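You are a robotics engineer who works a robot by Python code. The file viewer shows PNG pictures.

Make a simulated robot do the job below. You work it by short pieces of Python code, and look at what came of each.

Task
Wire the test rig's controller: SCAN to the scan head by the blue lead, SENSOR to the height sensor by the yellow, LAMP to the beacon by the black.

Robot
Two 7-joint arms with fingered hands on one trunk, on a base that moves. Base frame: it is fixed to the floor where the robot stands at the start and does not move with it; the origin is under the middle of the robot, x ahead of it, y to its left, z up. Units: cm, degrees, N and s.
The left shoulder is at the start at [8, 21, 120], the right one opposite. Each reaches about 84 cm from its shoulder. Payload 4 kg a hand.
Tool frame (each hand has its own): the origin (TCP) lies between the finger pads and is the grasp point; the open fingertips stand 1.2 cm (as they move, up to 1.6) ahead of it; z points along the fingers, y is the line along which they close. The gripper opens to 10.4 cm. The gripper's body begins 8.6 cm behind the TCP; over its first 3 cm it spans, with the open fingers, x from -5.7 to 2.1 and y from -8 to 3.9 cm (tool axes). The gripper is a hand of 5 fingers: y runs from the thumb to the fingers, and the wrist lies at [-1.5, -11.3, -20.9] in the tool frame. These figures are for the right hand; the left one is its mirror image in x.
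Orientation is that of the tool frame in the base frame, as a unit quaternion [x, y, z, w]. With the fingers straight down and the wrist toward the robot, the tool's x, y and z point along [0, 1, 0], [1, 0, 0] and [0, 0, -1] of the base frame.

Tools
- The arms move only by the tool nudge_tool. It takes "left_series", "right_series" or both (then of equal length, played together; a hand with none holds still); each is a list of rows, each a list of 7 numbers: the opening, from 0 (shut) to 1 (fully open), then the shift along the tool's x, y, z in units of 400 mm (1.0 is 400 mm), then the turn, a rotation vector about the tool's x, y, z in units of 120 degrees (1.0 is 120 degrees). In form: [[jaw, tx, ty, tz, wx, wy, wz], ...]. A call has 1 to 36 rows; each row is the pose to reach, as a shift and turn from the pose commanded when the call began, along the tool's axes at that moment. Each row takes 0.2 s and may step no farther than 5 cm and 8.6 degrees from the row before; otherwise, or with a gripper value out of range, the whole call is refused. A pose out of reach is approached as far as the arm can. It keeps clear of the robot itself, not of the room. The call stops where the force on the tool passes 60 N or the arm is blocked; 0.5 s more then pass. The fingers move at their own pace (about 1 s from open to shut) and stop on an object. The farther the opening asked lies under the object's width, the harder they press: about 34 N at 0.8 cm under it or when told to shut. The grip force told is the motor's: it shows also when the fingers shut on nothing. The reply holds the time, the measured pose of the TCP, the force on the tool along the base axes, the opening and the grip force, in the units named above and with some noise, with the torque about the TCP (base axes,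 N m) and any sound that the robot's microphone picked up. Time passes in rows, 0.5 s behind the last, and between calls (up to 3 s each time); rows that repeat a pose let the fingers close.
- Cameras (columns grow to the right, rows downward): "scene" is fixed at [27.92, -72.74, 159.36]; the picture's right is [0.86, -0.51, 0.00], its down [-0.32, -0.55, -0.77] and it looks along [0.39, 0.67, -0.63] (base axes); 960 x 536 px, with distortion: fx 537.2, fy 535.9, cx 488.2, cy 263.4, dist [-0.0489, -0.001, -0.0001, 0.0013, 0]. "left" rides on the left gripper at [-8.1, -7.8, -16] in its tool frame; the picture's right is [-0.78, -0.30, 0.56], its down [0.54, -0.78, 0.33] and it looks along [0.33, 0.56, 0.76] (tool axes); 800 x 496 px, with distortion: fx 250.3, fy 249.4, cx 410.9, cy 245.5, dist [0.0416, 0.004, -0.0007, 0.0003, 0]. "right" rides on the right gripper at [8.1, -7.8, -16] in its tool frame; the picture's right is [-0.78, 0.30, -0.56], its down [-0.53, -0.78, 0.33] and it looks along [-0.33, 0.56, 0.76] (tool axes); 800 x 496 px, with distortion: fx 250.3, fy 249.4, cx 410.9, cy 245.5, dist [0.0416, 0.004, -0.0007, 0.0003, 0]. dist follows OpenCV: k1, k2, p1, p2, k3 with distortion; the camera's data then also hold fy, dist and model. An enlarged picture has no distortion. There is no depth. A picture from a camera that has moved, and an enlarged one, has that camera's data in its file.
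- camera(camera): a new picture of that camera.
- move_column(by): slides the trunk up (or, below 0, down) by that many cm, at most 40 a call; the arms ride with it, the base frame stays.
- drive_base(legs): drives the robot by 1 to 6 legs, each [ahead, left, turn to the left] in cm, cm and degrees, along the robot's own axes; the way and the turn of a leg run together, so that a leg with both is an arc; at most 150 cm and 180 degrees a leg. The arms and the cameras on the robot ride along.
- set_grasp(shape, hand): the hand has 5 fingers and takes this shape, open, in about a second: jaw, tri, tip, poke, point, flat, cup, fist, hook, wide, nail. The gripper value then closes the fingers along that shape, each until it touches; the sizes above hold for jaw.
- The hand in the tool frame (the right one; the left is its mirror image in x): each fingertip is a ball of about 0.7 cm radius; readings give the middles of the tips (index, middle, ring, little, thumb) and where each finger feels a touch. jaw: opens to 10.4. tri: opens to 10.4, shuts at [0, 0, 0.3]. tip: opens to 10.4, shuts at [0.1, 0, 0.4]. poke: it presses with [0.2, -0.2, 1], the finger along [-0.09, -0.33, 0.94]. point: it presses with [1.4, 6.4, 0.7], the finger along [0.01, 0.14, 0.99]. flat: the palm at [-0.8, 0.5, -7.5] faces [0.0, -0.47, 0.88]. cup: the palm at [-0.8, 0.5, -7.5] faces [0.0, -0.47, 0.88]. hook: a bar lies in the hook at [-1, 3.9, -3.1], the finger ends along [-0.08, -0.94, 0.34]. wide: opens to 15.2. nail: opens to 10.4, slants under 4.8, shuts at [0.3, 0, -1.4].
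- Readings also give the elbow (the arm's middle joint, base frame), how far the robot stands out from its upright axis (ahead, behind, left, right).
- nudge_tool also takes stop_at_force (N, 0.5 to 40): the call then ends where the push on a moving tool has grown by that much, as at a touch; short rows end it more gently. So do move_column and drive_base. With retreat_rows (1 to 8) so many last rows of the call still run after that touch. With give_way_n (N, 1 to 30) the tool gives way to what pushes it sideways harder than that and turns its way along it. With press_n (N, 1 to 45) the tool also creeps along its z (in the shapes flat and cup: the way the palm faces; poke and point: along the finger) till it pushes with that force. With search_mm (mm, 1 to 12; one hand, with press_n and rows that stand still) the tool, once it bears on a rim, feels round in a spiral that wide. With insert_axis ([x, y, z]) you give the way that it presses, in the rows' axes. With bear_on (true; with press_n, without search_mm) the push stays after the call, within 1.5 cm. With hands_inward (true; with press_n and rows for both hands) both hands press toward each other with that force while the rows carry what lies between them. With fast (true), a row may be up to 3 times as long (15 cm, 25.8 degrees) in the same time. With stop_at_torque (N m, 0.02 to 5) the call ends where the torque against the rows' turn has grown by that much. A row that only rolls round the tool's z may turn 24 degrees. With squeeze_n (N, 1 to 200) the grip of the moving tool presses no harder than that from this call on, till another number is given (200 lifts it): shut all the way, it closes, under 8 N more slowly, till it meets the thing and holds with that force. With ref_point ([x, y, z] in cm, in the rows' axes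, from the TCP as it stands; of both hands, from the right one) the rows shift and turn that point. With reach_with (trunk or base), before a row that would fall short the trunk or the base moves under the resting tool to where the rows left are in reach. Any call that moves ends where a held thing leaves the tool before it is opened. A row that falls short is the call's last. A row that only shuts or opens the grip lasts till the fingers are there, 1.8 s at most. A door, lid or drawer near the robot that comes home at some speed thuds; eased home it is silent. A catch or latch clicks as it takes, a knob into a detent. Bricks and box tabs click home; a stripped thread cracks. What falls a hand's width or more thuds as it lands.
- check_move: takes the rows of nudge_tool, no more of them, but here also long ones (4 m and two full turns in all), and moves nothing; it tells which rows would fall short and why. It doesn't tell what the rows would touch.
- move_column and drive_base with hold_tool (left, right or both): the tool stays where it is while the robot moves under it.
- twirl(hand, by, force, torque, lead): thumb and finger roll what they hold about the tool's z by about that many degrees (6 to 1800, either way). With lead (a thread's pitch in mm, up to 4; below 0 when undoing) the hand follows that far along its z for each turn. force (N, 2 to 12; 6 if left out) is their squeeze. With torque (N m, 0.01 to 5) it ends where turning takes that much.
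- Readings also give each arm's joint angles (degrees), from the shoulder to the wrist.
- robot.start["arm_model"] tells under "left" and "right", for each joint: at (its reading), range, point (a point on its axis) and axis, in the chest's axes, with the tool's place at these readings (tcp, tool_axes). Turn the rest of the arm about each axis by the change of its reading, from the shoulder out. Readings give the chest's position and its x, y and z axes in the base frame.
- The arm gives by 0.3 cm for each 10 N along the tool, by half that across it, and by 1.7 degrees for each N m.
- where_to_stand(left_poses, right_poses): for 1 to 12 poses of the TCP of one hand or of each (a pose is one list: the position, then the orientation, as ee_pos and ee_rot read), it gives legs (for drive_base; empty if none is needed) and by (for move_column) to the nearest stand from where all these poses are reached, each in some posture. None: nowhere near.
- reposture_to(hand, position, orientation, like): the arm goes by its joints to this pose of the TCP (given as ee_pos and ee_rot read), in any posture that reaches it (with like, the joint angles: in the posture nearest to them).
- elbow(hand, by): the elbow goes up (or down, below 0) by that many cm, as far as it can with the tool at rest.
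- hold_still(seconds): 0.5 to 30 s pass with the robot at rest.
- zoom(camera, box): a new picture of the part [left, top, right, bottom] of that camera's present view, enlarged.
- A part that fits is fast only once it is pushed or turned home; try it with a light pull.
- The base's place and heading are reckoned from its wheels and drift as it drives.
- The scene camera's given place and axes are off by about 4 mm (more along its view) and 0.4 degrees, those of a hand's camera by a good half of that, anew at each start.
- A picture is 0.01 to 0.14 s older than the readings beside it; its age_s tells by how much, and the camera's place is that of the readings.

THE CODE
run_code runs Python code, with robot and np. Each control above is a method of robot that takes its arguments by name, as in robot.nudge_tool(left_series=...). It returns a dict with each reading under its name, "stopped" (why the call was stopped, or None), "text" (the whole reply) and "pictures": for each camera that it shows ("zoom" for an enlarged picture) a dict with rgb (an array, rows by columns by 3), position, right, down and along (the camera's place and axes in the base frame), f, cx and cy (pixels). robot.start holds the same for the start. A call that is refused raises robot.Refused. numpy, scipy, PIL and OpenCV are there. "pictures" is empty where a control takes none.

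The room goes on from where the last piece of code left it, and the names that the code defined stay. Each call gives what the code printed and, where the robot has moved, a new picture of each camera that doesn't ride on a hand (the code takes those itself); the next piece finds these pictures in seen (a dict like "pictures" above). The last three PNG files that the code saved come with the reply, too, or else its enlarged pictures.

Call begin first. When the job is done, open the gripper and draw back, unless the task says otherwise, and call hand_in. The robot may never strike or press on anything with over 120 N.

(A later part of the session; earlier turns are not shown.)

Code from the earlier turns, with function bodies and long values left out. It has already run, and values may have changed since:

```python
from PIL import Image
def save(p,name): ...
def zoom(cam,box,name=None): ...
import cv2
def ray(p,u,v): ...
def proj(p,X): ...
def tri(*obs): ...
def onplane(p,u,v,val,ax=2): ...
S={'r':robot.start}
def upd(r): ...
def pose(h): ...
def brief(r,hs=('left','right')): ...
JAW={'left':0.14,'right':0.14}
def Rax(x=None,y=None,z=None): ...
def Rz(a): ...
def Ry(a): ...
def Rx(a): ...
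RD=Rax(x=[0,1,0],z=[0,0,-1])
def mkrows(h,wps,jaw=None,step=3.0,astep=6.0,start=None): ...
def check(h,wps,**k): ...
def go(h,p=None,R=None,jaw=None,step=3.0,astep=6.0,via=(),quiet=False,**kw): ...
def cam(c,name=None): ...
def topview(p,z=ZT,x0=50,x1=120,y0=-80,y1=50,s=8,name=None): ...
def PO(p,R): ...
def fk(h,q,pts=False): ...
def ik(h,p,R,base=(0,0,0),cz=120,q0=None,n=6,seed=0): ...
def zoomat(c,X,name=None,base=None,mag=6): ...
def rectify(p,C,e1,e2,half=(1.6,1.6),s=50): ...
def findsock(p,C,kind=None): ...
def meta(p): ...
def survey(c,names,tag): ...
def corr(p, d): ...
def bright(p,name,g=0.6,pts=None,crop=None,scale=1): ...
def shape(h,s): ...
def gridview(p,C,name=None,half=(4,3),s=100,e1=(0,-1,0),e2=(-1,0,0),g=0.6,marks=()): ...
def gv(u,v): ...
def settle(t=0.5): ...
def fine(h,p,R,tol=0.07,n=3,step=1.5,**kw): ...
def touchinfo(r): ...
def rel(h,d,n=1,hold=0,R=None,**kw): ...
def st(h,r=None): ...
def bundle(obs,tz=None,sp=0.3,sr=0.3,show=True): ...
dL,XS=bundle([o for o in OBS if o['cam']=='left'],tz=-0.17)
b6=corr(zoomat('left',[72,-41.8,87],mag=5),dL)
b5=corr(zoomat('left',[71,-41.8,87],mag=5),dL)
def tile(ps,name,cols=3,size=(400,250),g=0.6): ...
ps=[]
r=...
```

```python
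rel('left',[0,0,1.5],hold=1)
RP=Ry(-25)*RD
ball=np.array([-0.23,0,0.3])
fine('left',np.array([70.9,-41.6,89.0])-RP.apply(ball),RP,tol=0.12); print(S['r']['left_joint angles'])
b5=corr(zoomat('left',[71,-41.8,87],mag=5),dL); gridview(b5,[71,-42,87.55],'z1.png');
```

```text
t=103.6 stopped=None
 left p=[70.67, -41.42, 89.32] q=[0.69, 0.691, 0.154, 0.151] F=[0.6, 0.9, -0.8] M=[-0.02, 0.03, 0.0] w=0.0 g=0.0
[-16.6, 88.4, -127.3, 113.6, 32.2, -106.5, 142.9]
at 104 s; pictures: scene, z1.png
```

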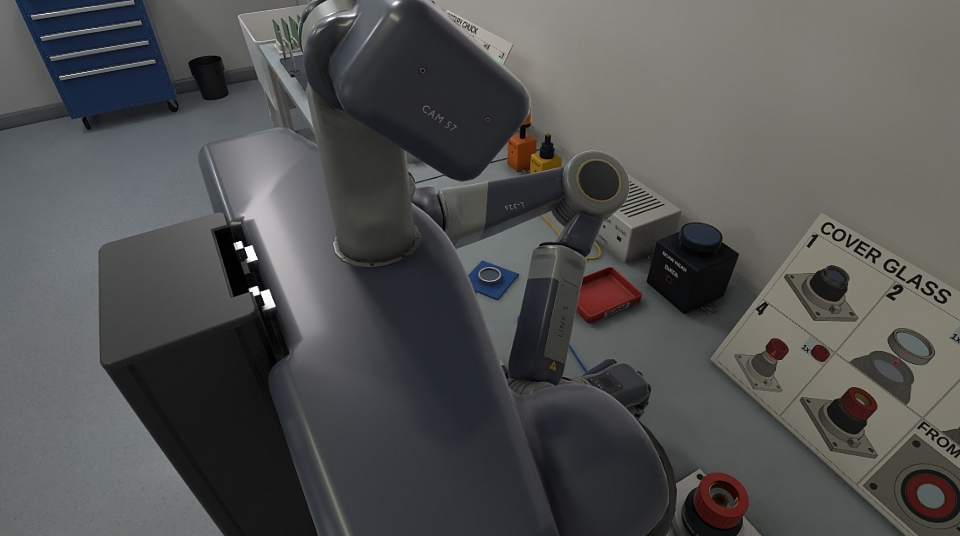

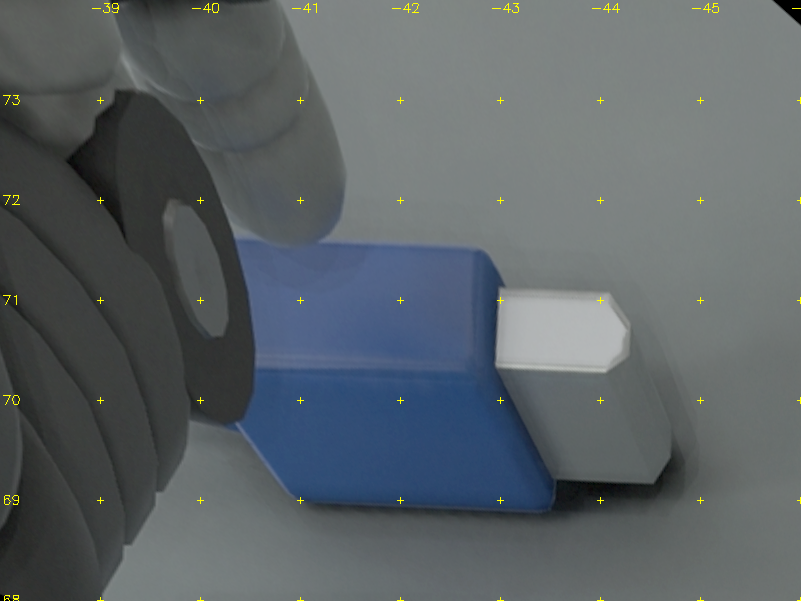

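```python
rel('left',[0.1,0,-0.45],hold=2)
for i in range(12):
    r=rel('left',[0,0,-0.07],hold=3); st('left',r)
    if r['left_mean force'][2]>2.2: break
ps=[]
for i in range(6):
    r=rel('left',[0.33,0,0],hold=2); st('left',r); print('   ',r['left_fingertips'][0])
    ps.append(zoomat('left',[72,-42.3,87],mag=8))
tile(ps,'t.png')
```

```text
p [70.85, -41.32, 88.74] F [-0.04, -0.19, 0.14] w 0.0 g 0.1 []
p [70.92, -41.39, 88.64] F [0.0, -0.2, 0.24] w 0.0 g 0.0 []
p [70.71, -41.4, 88.7] F [0.08, -0.21, -0.25] w 0.0 g 0.1 []
p [70.75, -41.22, 88.46] F [0.12, -0.04, 0.39] w 0.0 g 0.0 []
p [70.76, -41.23, 88.47] F [-0.21, 0.26, 0.52] w 0.0 g 0.1 ['left_touch: [[-0.22, -0.33, 0.8], -, -, -, -]']
p [70.74, -41.35, 88.52] F [-0.91, -0.2, 2.09] w 0.0 g 0.1 ['left_touch: [[-0.2, -0.09, 0.9], -, -, -, -]']
p [70.82, -41.39, 88.38] F [0.6, -0.11, 3.65] w 0.0 g 0.2 ['left_touch: [[-0.48, 0.03, 0.97], -, -, -, -]']
p [71.08, -41.54, 88.64] F [0.11, -0.24, 8.17] w 0.0 g 0.1 ['left_touch: [[-0.94, -0.84, 0.73], -, -, -, -]']
    [-0.49, -0.93, -0.13]
p [71.32, -41.57, 88.54] F [-1.39, -0.38, 5.68] w 0.0 g 0.0 ['left_touch: [[-0.49, -0.41, 0.83], -, -, -, -]']
    [-0.28, -0.52, 0.06]
p [71.77, -41.44, 88.44] F [-0.81, -0.39, 3.23] w 0.0 g 0.0 ['left_touch: [[-0.47, -0.55, 0.65], -, -, -, -]']
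    [-0.31, -0.45, 0.09]
p [72.09, -41.47, 88.53] F [0.19, 0.76, 3.81] w 0.0 g 0.0 ['left_touch: [[-0.57, -0.7, 0.65], -, -, -, -]']
    [-0.41, -0.84, -0.05]
p [72.48, -41.47, 88.47] F [-0.38, -0.89, 4.62] w 0.0 g 0.0 ['left_touch: [[-0.33, -1.0, 0.27], -, -, -, -]']
    [-0.35, -0.55, 0.02]
p [72.62, -41.4, 88.46] F [0.18, -0.16, 4.1] w 0.0 g 0.2 ['left_touch: [[-0.41, -1.24, 0.31], -, -, -, -]']
    [-0.4, -0.83, -0.08]
at 120 s; pictures: scene, t.png
```

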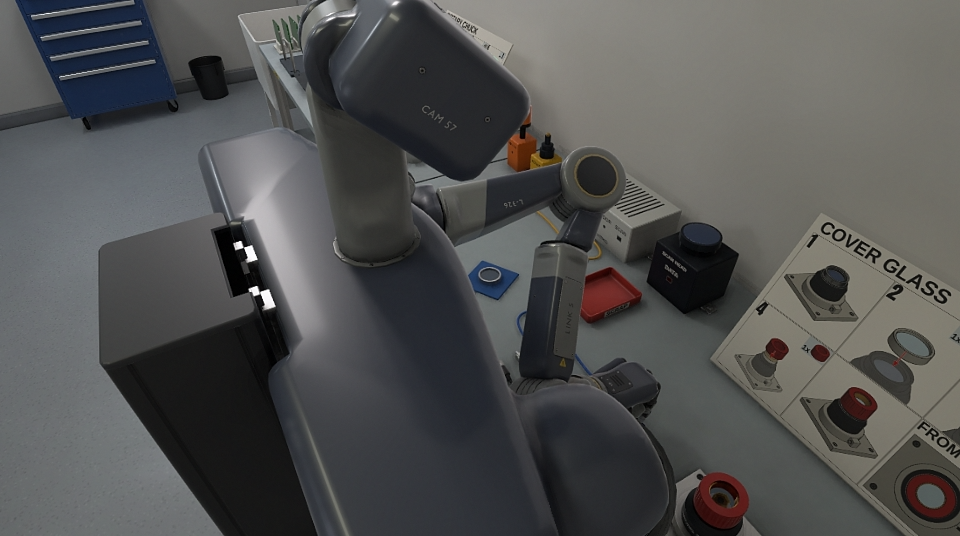

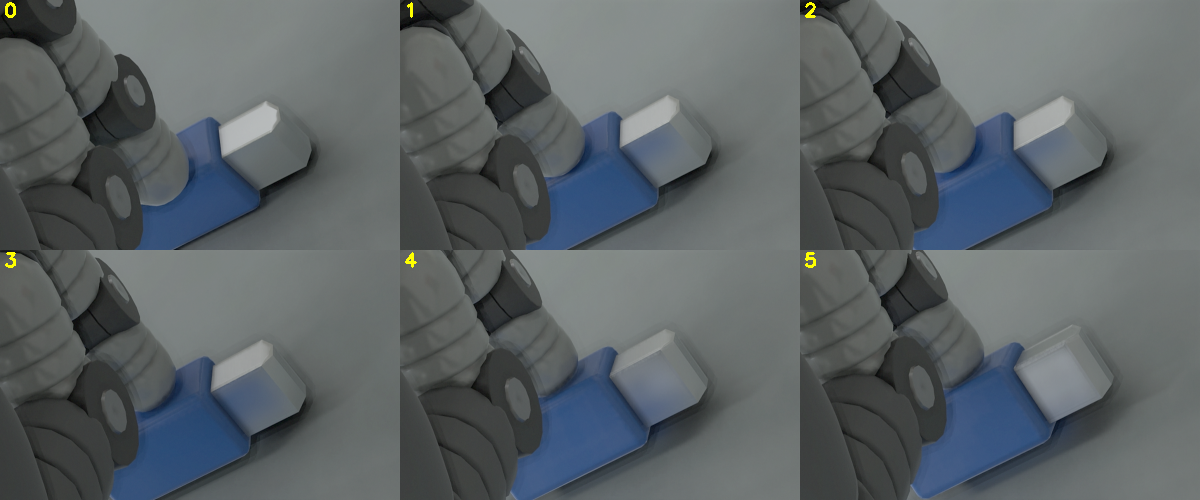

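```python
ps=[]
for i in range(3):
    r=rel('left',[0.4,0,0],hold=2); st('left',r); print('   ',r['left_fingertips'][0])
    ps.append(zoomat('left',[72,-42.3,87],mag=8))
tile(ps,'t.png')
```

```text
p [73.04, -41.6, 88.46] F [0.53, 0.31, 2.34] w 0.0 g 0.0 ['left_touch: [[-0.35, -1.27, 0.17], -, -, -, -]']
    [-0.4, -0.83, -0.08]
p [73.48, -41.41, 88.31] F [-0.28, -0.23, 0.25] w 0.0 g 0.1 []
    [-0.14, 0.04, 0.31]
p [73.95, -41.35, 88.42] F [0.12, -0.19, 0.15] w 0.0 g 0.1 []
    [-0.36, -0.03, 0.33]
at 122 s; pictures: scene, t.png
```

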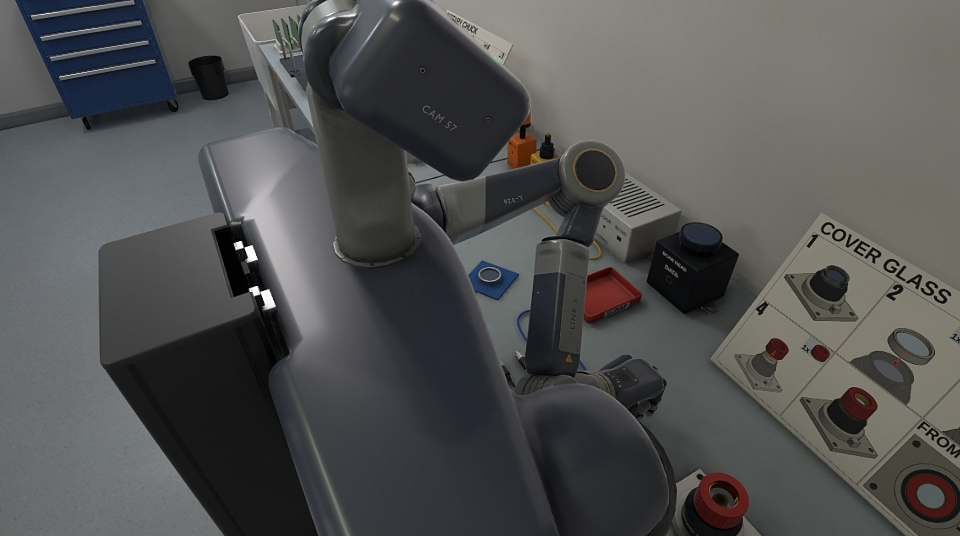

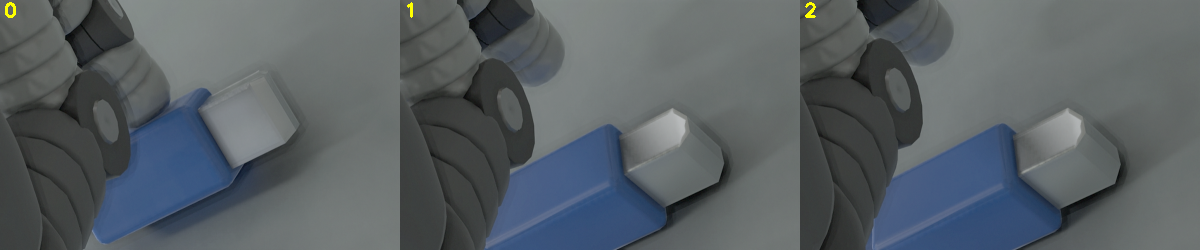

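```python
rel('left',[0,0,1.2],hold=1)
fine('left',np.array([70.6,-41.6,89.0])-RP.apply(ball),RP,tol=0.15)
b5=corr(zoomat('left',[71,-41.8,87],mag=5),dL); gridview(b5,[71,-42,87.55],'z1.png');
```

```text
t=125.6 stopped=None
 left p=[70.46, -41.35, 89.28] q=[0.69, 0.691, 0.153, 0.153] F=[0.5, 0.6, -1.0] M=[-0.02, 0.0, -0.02] w=0.0 g=0.1
at 126 s; pictures: scene, z1.png
```

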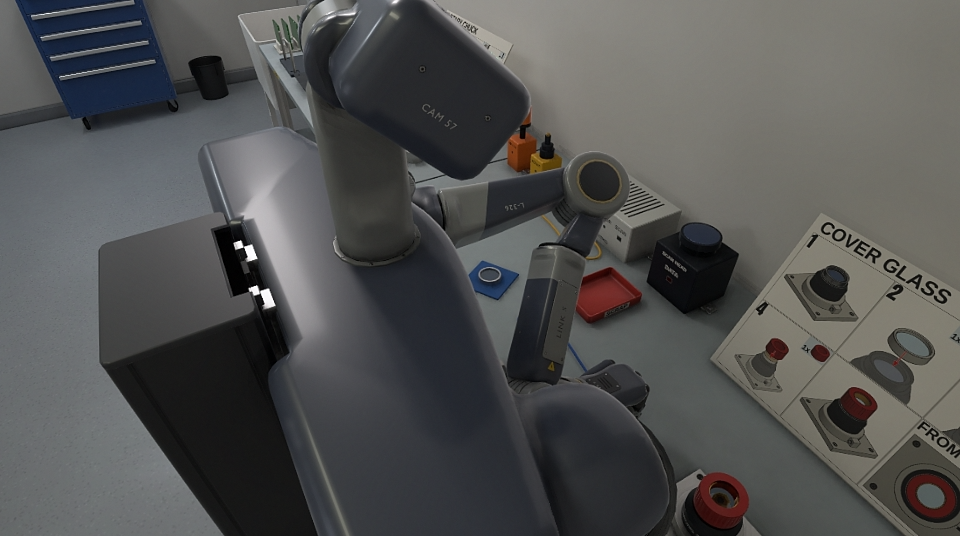

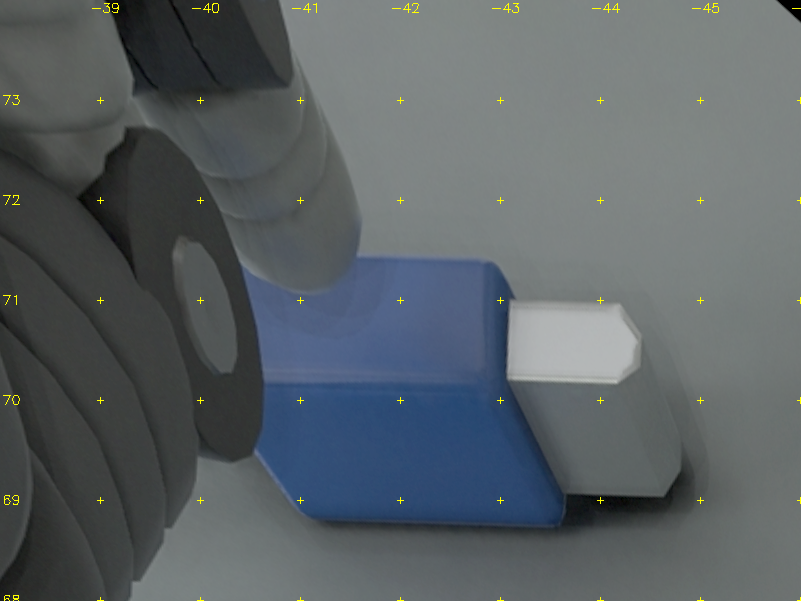

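```python
rel('left',[0.35,0,-0.65],hold=2)
for i in range(12):
    r=rel('left',[0,0,-0.06],hold=3); st('left',r)
    if r['left_mean force'][2]>1.5: break
ps=[]
for i in range(6):
    r=rel('left',[0.33,0,0],hold=2); st('left',r); print('   ',r['left_fingertips'][0])
    ps.append(zoomat('left',[72,-42.3,87],mag=8))
tile(ps,'t.png')
```

```text
p [70.97, -41.52, 88.43] F [-0.34, 0.2, 0.4] w 0.0 g 0.0 ['left_touch: [[-0.13, -0.25, 0.75], -, -, -, -]']
p [70.86, -41.47, 88.42] F [-0.74, -0.51, 0.35] w 0.0 g 0.0 ['left_touch: [[-0.18, 0.01, 1.02], -, -, -, -]']
p [70.85, -41.42, 88.29] F [-0.21, 0.26, 2.61] w 0.0 g 0.0 ['left_touch: [[-0.22, -0.14, 0.8], -, -, -, -]']
p [71.25, -41.38, 88.39] F [-0.12, 0.84, 4.0] w 0.0 g 0.2 ['left_touch: [[-0.32, -0.39, 0.71], -, -, -, -]']
    [-0.3, -0.21, 0.17]
p [71.52, -41.4, 88.35] F [-0.48, 0.55, 4.52] w 0.0 g 0.0 ['left_touch: [[-0.23, -0.38, 0.73], -, -, -, -]']
    [-0.18, 0.04, 0.29]
p [71.93, -41.48, 88.4] F [0.46, -0.72, 2.33] w 0.0 g 0.1 ['left_touch: [[-0.24, -0.31, 0.61], -, -, -, -]']
    [-0.21, 0.3, 0.43]
p [72.17, -41.49, 88.35] F [0.59, -0.43, 1.46] w 0.0 g 0.1 ['left_touch: [[-0.21, -0.38, 0.62], -, -, -, -]']
    [-0.24, 0.16, 0.25]
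p [72.5, -41.46, 88.33] F [0.19, -0.15, 0.12] w 0.0 g 0.1 []
    [-0.16, 0.37, 0.44]
p [72.89, -41.43, 88.24] F [0.01, 0.03, 0.16] w 0.0 g 0.0 []
    [-0.22, 0.1, 0.37]
at 134 s; pictures: scene, t.png
```

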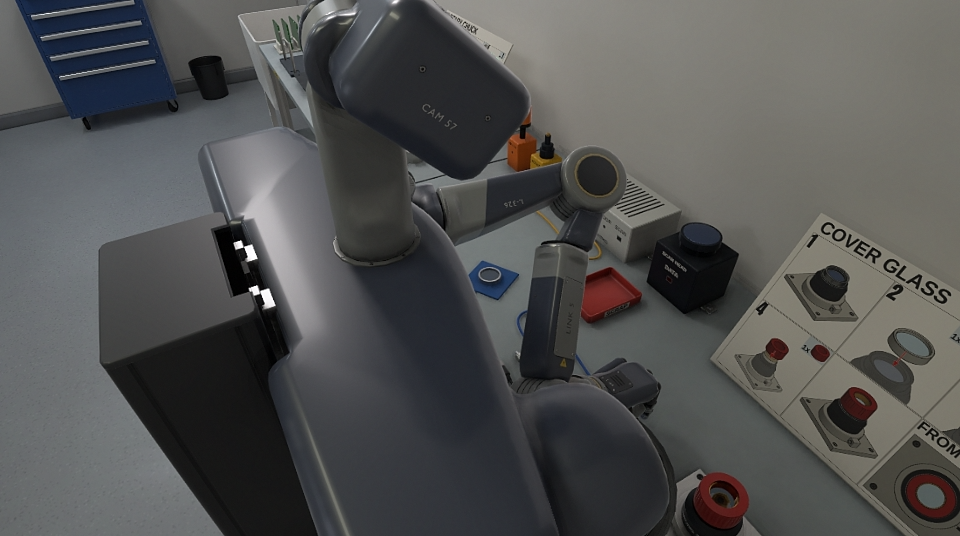

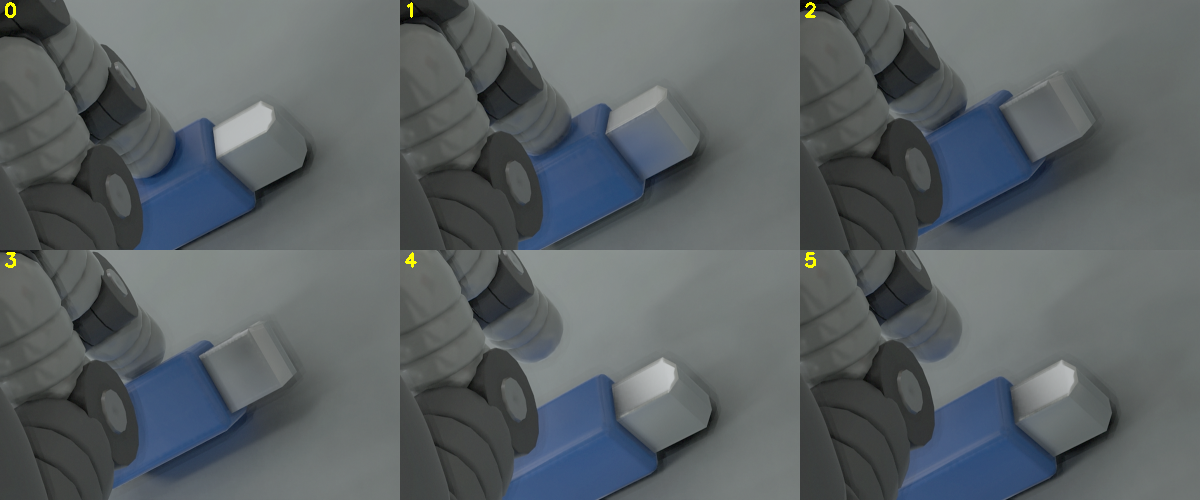

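```python
rel('left',[0,0,1.2],hold=1)
RP=Ry(-15)*RD
fine('left',np.array([68.8,-41.6,89.0])-RP.apply(ball),RP,tol=0.15)
b5=corr(zoomat('left',[69,-41.8,87],mag=4),dL); gridview(b5,[69,-42,87.55],'z1.png',half=(4,3.5));
```

```text
t=137.8 stopped=None
 left p=[68.8, -41.27, 89.23] q=[0.699, 0.703, 0.092, 0.093] F=[-0.1, 0.1, 0.7] M=[-0.02, 0.01, 0.04] w=0.0 g=0.1
at 138 s; pictures: scene, z1.png
```

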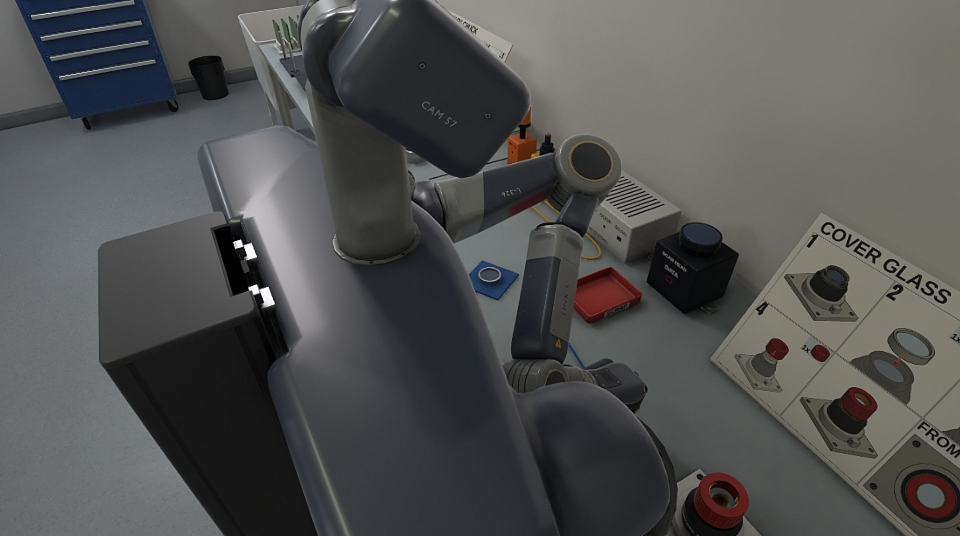

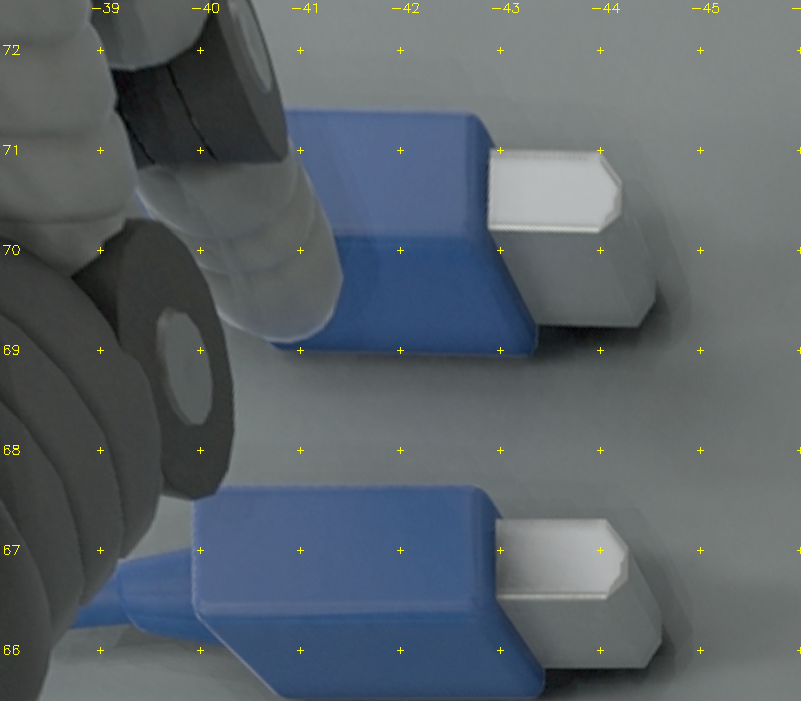

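```python
piv=np.array([71.4,-41.5,86.0])
def ballpos(phi,t=1.3,a=2.1,sg=1):
    c,s=np.cos(np.radians(phi)),np.sin(np.radians(phi))
    return piv+np.array([sg*(-a*c+t*s),0,a*s+t*c])
fine('left',ballpos(0)+[-0.3,0,0]-RP.apply(ball),RP,tol=0.12,step=0.5); st('left')
ps=[]; prev=ballpos(0)+[-0.3,0,0]
for phi in (0,12,25,40,55,70):
    b=ballpos(phi); r=rel('left',b-prev,n=2,hold=1); prev=b; st('left',r)
    ps.append(zoomat('left',[71.5,-42.3,87],mag=8))
tile(ps,'t.png')
```

```text
t=139.4 stopped=None
 left p=[68.85, -41.22, 87.55] q=[0.703, 0.7, 0.091, 0.092] F=[-0.7, 0.6, 0.7] M=[0.0, 0.02, 0.0] w=0.0 g=0.1
p [68.85, -41.22, 87.55] F [-0.06, 0.36, -0.19] w 0.0 g 0.1 []
p [69.22, -41.25, 87.65] F [-0.3, -0.2, 0.5] w 0.0 g 0.0 []
p [69.39, -41.26, 87.95] F [-0.1, 1.0, 0.3] w 0.0 g 0.1 []
p [69.87, -41.25, 88.29] F [-0.2, -0.4, 0.4] w 0.0 g 0.0 []
p [70.48, -41.11, 88.67] F [-0.5, -1.2, 0.0] w 0.0 g 0.0 []
p [71.29, -41.24, 88.64] F [-0.6, 0.7, 0.3] w 0.0 g 0.1 []
p [71.82, -41.32, 88.68] F [-0.1, -0.1, -0.4] w 0.0 g 0.2 []
at 144 s; pictures: scene, t.png
```

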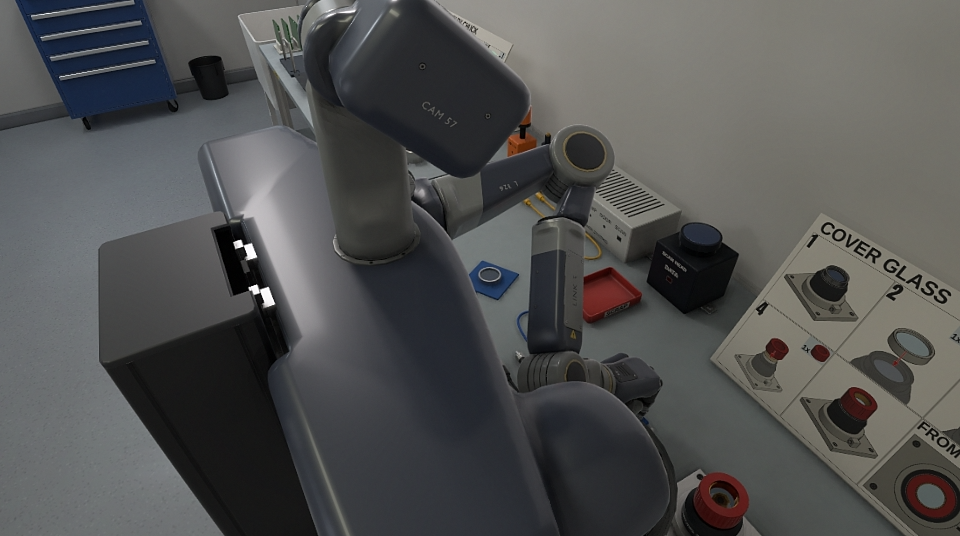

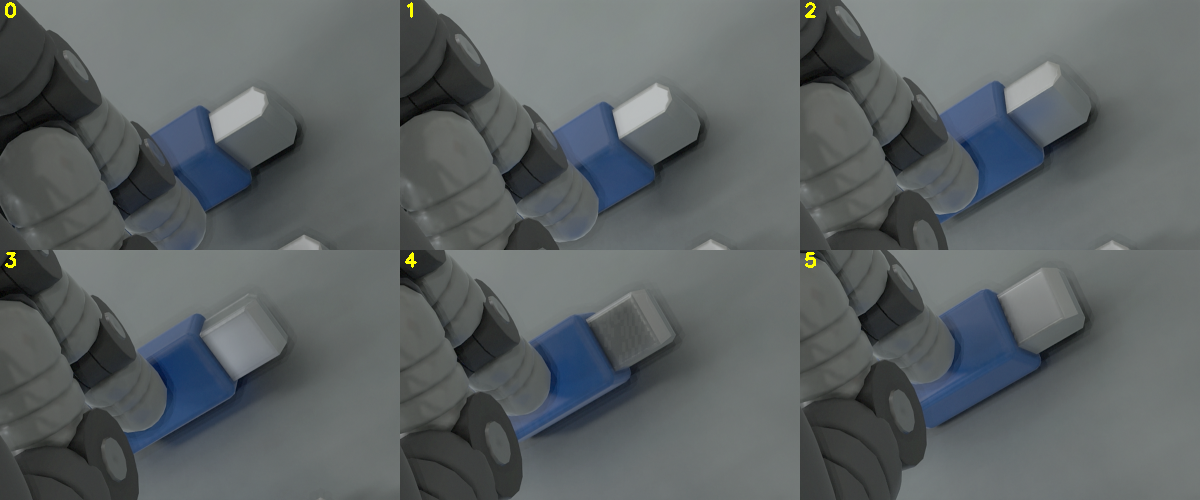

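```python
rel('left',[0,0,3],n=4,hold=1)
fine('left',[71.5,-41.3,92],RD,tol=0.2)
b5=corr(zoomat('left',[70,-41.8,87],mag=4),dL); gridview(b5,[70,-42,87.35],'z1.png',half=(4,4.5),s=80);
```

```text
t=147.2 stopped=None
 left p=[71.48, -41.39, 92.09] q=[0.707, 0.707, -0.001, 0.0] F=[0.1, 0.5, -0.2] M=[-0.01, -0.01, -0.02] w=0.0 g=0.1
at 147 s; pictures: scene, z1.png
```

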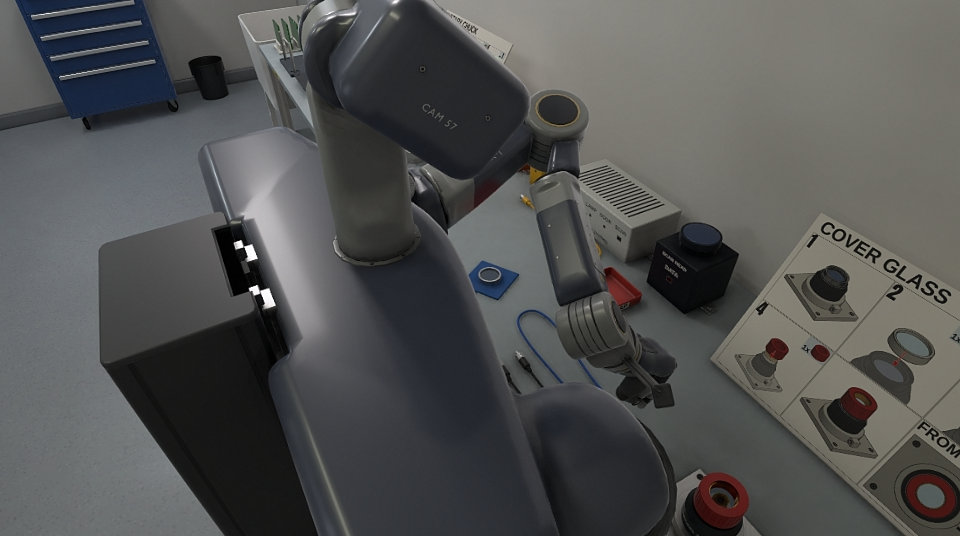

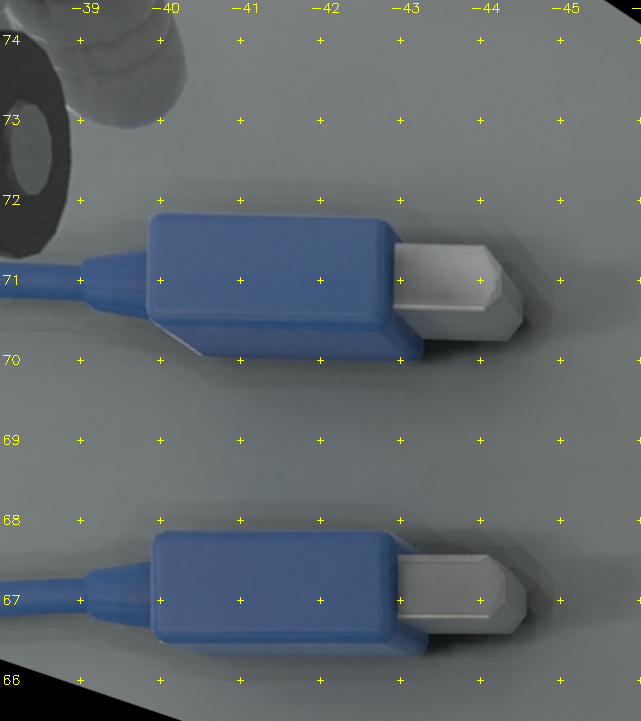

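```python
go('left',[71.3,-41.4,95],RD,quiet=True)
shape('left','tri')
JAW['left']=0.23; r=rel('left',[0,0,0],hold=4); print(r['left_fingertips'],r['left_width'])
fine('left',[71.25,-41.4,89.5],RD,tol=0.15)
b5=corr(zoomat('left',[70.5,-41.5,87.5],mag=4),dL); bright(b5,'z2.png')
r=go('left',[71.25,-41.4,87.4],RD,step=0.25,stop_at_force=4); r=settle(); st('left')
b5=corr(zoomat('left',[70.5,-41.5,87.5],mag=4),dL); bright(b5,'z3.png')
```

```text
[[-0.77, 5.76, 0.4], [0.87, 5.41, 0.36], [2.48, -0.7, -5.61], [3.76, -0.88, -6.25], [0.04, -5.74, 0.13]] 9.39
[[-0.91, 1.93, 0.4], [0.86, 1.96, 0.42], [2.5, -0.7, -5.51], [3.7, -0.9, -6.26], [-0.05, -2.01, 0.35]] 2.19
t=155.2 stopped=None
 left p=[71.11, -41.39, 89.51] q=[0.707, 0.707, -0.001, 0.003] F=[0.1, 0.2, 0.8] M=[0.01, 0.01, -0.01] w=2.19 g=0.1
t=157.3 stopped=None
 left p=[71.31, -41.54, 87.34] q=[0.706, 0.708, -0.002, -0.002] F=[0.1, 0.3, -0.6] M=[-0.01, 0.04, 0.05] w=2.19 g=0.0
p [71.3, -41.53, 87.35] F [-0.1, 0.18, 0.47] w 2.19 g 0.0 []
at 158 s; pictures: scene, z2.png, z3.png
```

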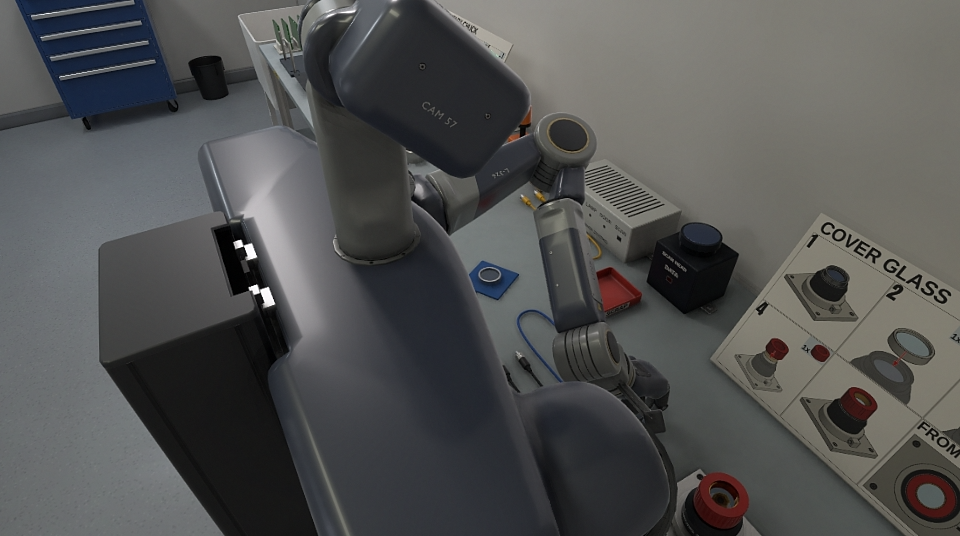

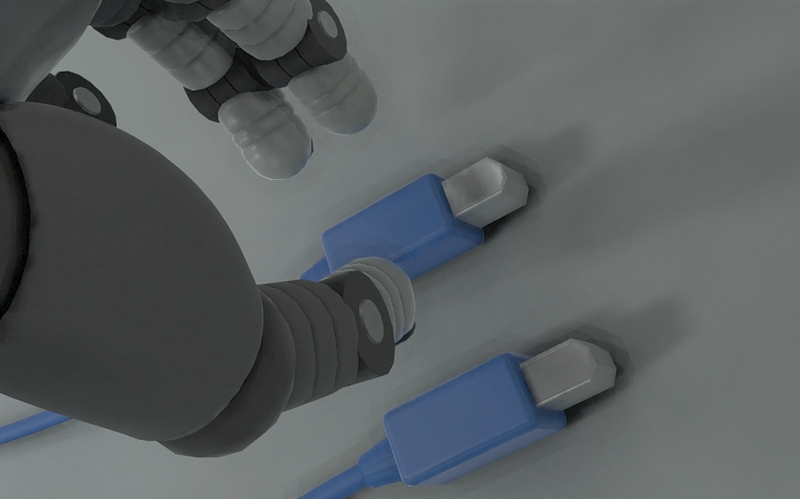

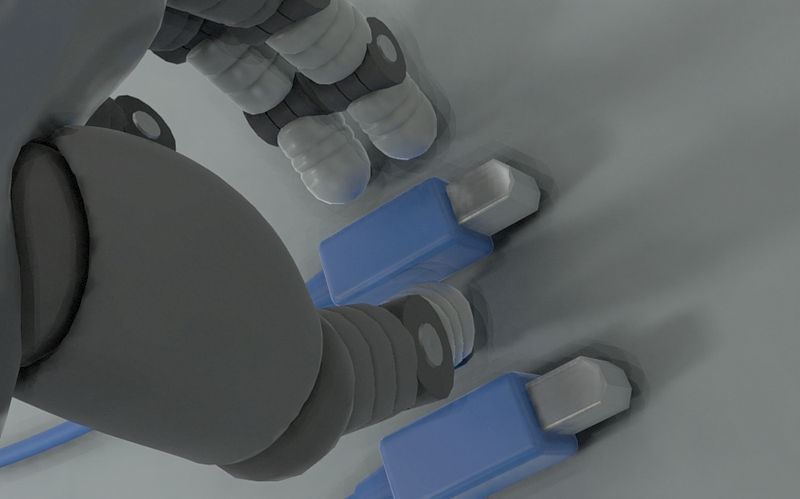

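```python
rel('left',[-0.1,0.1,0],hold=1)
JAW['left']=0.0; r=rel('left',[0,0,0],hold=3,squeeze_n=18); st('left',r); print(r['left_fingertips'])
r=rel('left',[0,0,1.0],n=3,hold=2); st('left',r); print(r['left_fingertips'])
b5=corr(zoomat('left',[70.5,-41.5,88],mag=4),dL); bright(b5,'z3.png')
```

```text
p [71.16, -41.47, 87.33] F [0.03, 0.1, 0.28] w 0.9 g 18.3 ['left_touch: [[-0.84, 0.81, 0.45], [0.81, 0.81, 0.29], -, -, [0.07, -0.58, 0.23]]']
[[-0.8, 1.29, 0.38], [0.75, 1.25, 0.37], [2.46, -0.6, -6.39], [3.58, -0.72, -6.89], [-0.07, -1.14, 0.27]]
p [71.28, -41.43, 88.36] F [0.14, 0.26, -0.49] w 0.9 g 18.1 ['left_touch: [[-0.81, 0.82, 0.38], [0.75, 0.73, 0.33], -, -, [0.01, -0.63, 0.28]]']
[[-0.8, 1.29, 0.38], [0.75, 1.25, 0.37], [2.46, -0.5, -6.55], [3.68, -0.65, -6.95], [-0.07, -1.14, 0.27]]
at 161 s; pictures: scene, z3.png
```

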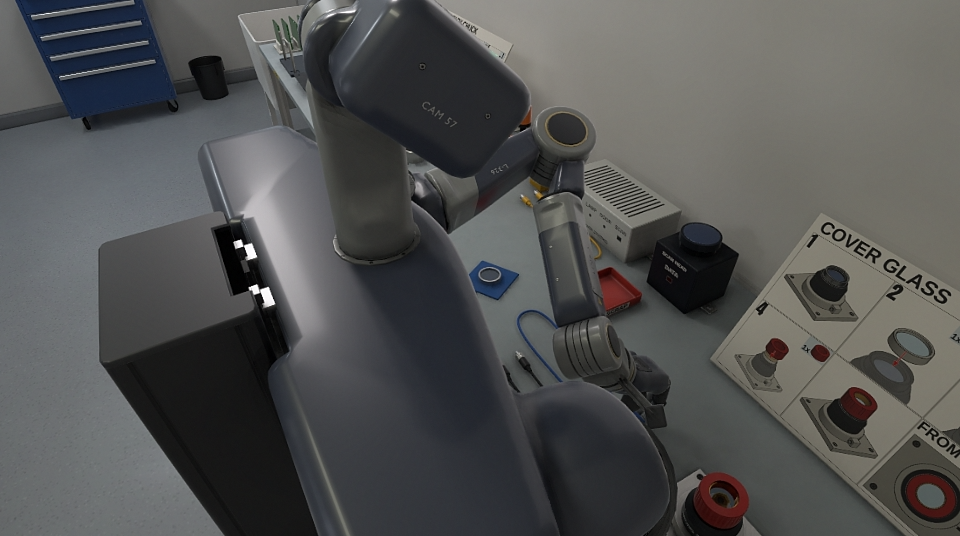

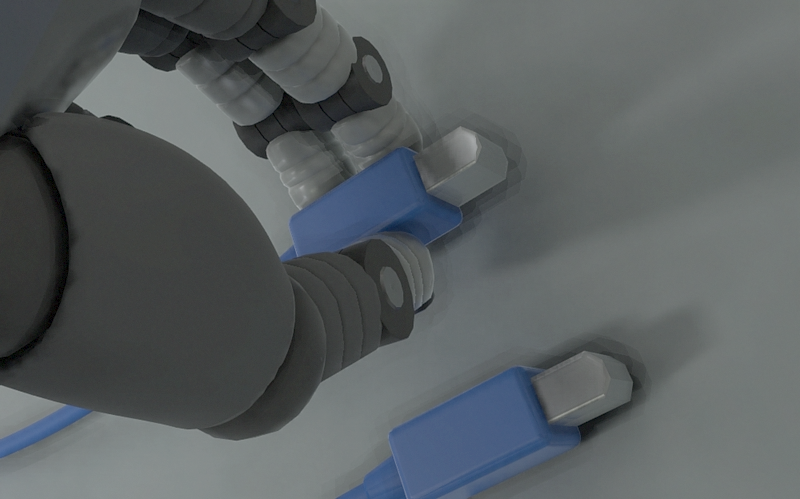

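```python
go('left',[74.5,-41.4,88.3],RD,step=0.7,quiet=True); settle()
r=go('left',[74.5,-41.4,87.36],RD,step=0.15,stop_at_force=4); 
JAW['left']=0.3; r=rel('left',[0,0,0],hold=3); st('left',r)
rel('left',[0,0,4],n=4)
go('left',[70.8,-41.4,92.5],RD,quiet=True)
shape('left','tip')
JAW['left']=0.97; r=rel('left',[0,0,0],hold=4); print(r['left_fingertips'],r['left_width'])
b5=corr(zoomat('left',[70.8,-41.8,87],mag=3),dL); gridview(b5,[70.8,-42,87.55],'z1.png',half=(4,5.5),s=70);
```

```text
t=165.1 stopped=None
 left p=[74.29, -41.2, 87.36] q=[0.706, 0.708, 0.001, 0.002] F=[-0.3, 0.3, 0.4] M=[0.02, -0.02, 0.01] w=0.9 g=18.3
p [74.28, -41.22, 87.37] F [0.0, 0.1, -0.2] w 3.02 g 0.0 []
[[-0.18, 5.71, 0.28], [0.93, -0.43, -4.23], [2.55, -0.61, -5.6], [3.64, -0.78, -6.22], [-0.03, -5.92, 0.2]] 9.75
[[-0.01, 5.69, 0.39], [0.96, -0.41, -4.67], [2.55, -0.61, -5.6], [3.64, -0.78, -6.22], [0.04, -5.75, 0.18]] 9.49
at 173 s; pictures: scene, z1.png
```

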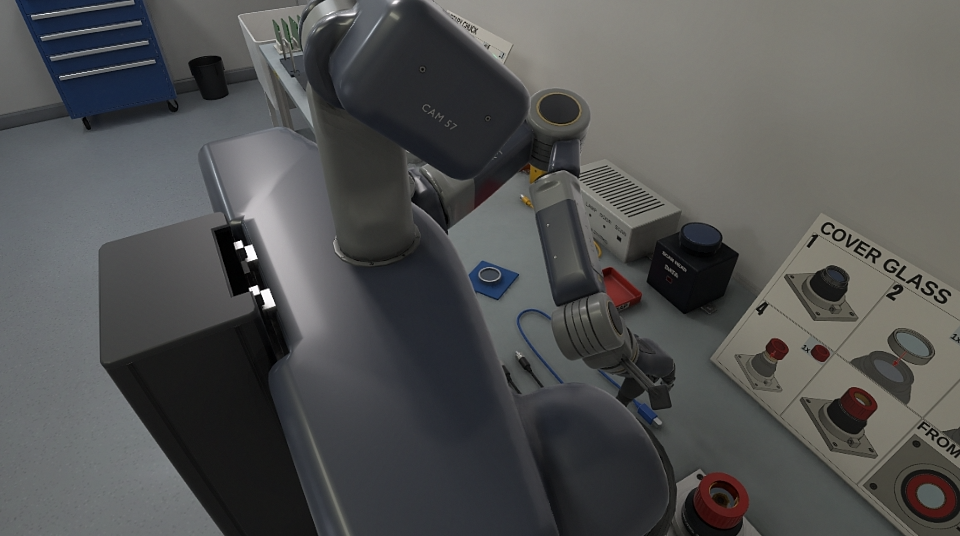

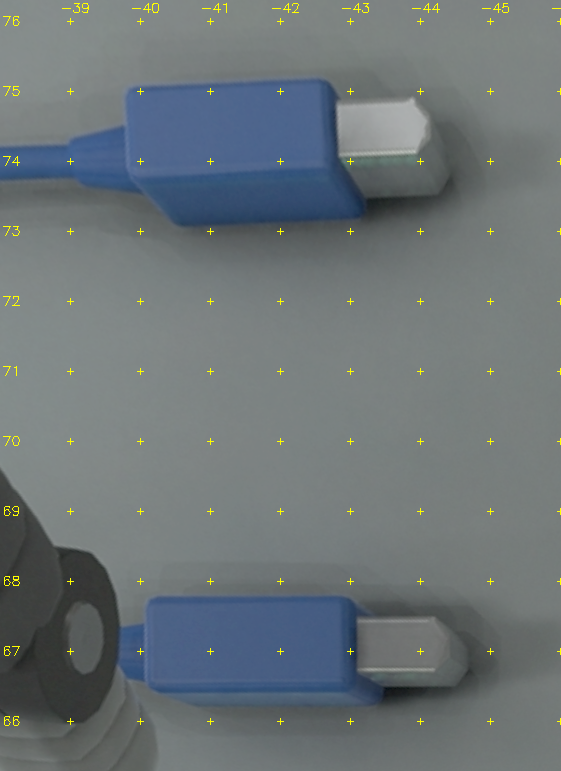

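```python
RP=Ry(-0.8)*RD
fine('left',[70.8,-41.45,87.58],RP,tol=0.12,step=0.7); st('left')
ps=[]; zprev=87.55
for phi in (0,8,17,27,38,50,62,74,84):
    c,s=np.cos(np.radians(phi)),np.sin(np.radians(phi))
    hd=3.0+2.1*c-1.25*s; z=86.3+2.1*s+1.25*c
    JAW['left']=float((hd-0.75)/5.1)
    r=rel('left',[0,0,z-zprev],n=1,hold=1,squeeze_n=4); zprev=z; st('left',r); print('   ',round(hd,2),r['left_fingertips'][0],r['left_fingertips'][4])
    ps.append(zoomat('left',[70.3,-42,87],mag=3.3))
tile(ps,'t.png')
```

```text
t=180.9 stopped=None
 left p=[70.81, -41.47, 87.53] q=[0.706, 0.708, 0.006, 0.004] F=[1.0, -1.2, -0.1] M=[-0.02, 0.02, 0.03] w=9.49 g=0.1
p [70.81, -41.47, 87.53] F [0.31, -0.08, -0.03] w 9.49 g 0.1 []
p [70.81, -41.47, 87.53] F [-0.06, -0.07, 0.05] w 9.56 g 3.6 []
    5.1 [-0.09, 4.38, 0.64] [0.04, -4.84, 0.44]
p [70.86, -41.44, 87.79] F [0.4, -0.6, -0.8] w 9.24 g 0.0 []
    4.91 [-0.05, 4.55, 0.65] [-0.05, -5.0, 0.34]
p [70.91, -41.44, 88.1] F [0.4, -0.8, 0.6] w 7.84 g 0.1 []
    4.64 [0.0, 4.6, 0.5] [-0.08, -4.75, 0.3]
p [70.87, -41.42, 88.31] F [0.0, 0.0, -0.1] w 6.85 g 0.1 []
    4.3 [0.04, 4.11, 0.36] [-0.05, -4.24, 0.31]
p [70.81, -41.63, 88.4] F [1.1, -0.6, 0.5] w 6.4 g 0.1 []
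    3.89 [0.01, 3.92, 0.39] [0.05, -3.96, 0.32]
p [70.86, -41.52, 88.64] F [0.3, 0.7, -0.2] w 5.09 g 0.0 []
    3.39 [0.01, 3.09, 0.37] [-0.02, -3.31, 0.24]
p [70.85, -41.51, 88.63] F [0.7, 0.9, 0.7] w 4.34 g 0.1 []
    2.88 [-0.02, 2.78, 0.34] [0.02, -2.91, 0.3]
p [70.85, -41.4, 88.58] F [0.0, -0.3, 0.8] w 3.3 g 0.1 ['left_touch: [-, -, -, -, [0.09, -2.56, 1.07]]']
    2.38 [0.0, 2.43, 0.38] [0.04, -2.38, 0.31]
p [70.77, -41.6, 88.57] F [-0.2, -0.9, 1.9] w 2.72 g 3.4 ['left_touch: [[-0.04, 1.65, 0.99], -, -, -, -]']
    1.98 [-0.05, 1.63, 0.28] [0.02, -1.64, 0.22]
at 197 s; pictures: scene, t.png
```

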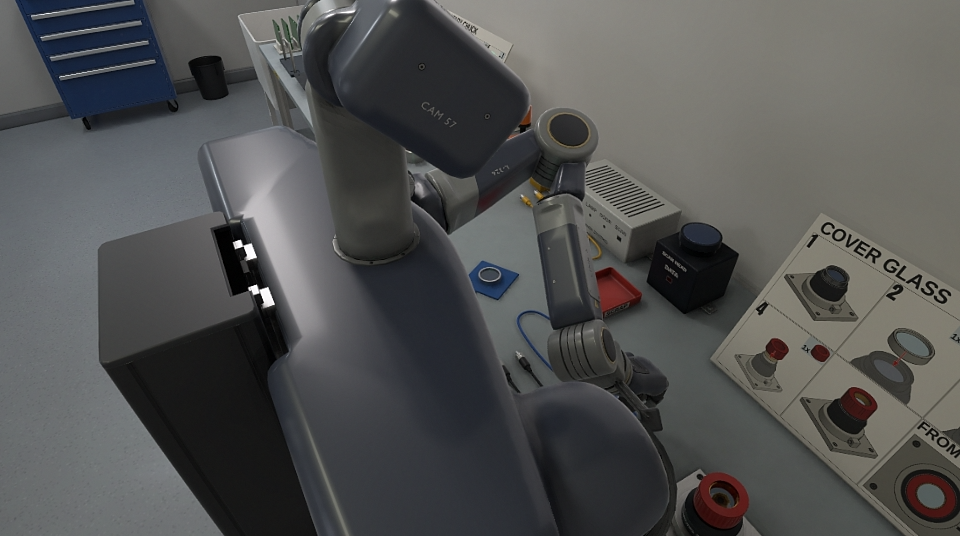

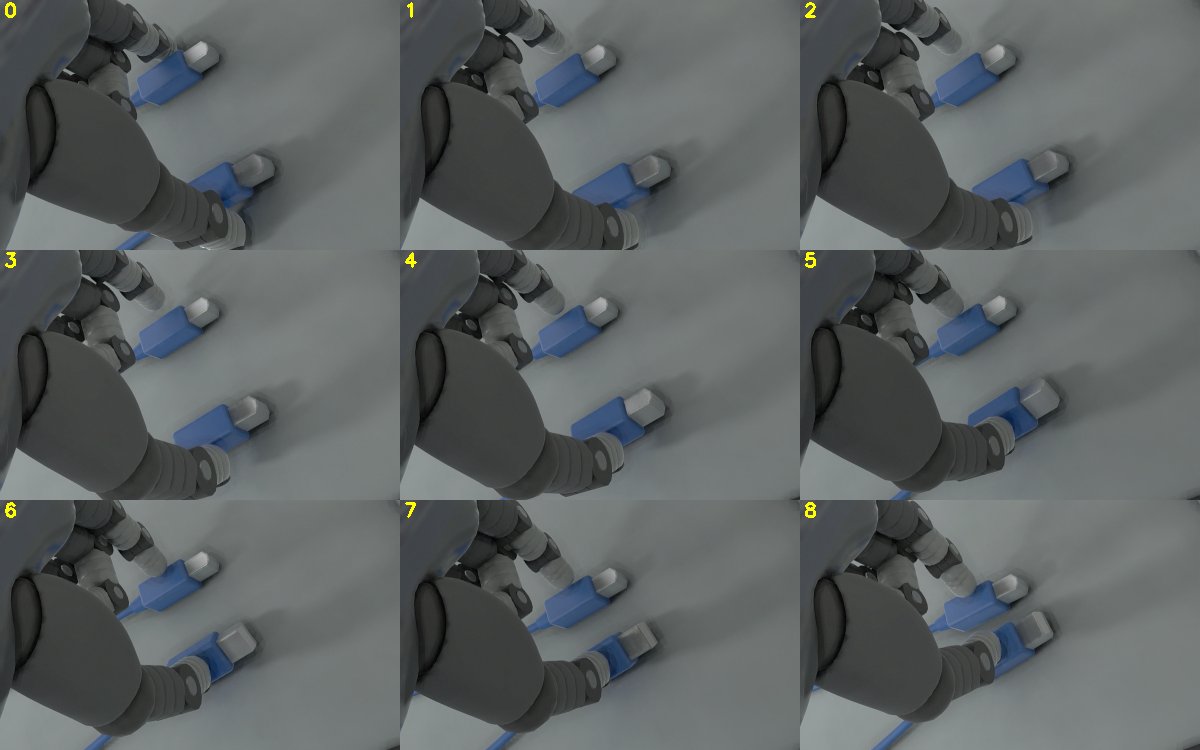

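```python
b5=corr(zoomat('left',[70.3,-42,87],mag=5),dL); bright(b5,'z2.png')
rel('left',[0,0,3.5],n=7,hold=2,squeeze_n=18)
b5=corr(zoomat('left',[70.8,-41.8,87],mag=3),dL); gridview(b5,[70.8,-42,87.55],'z1.png',half=(4,5.5),s=70);
```

```text
at 199 s; pictures: scene, z2.png, z1.png
```

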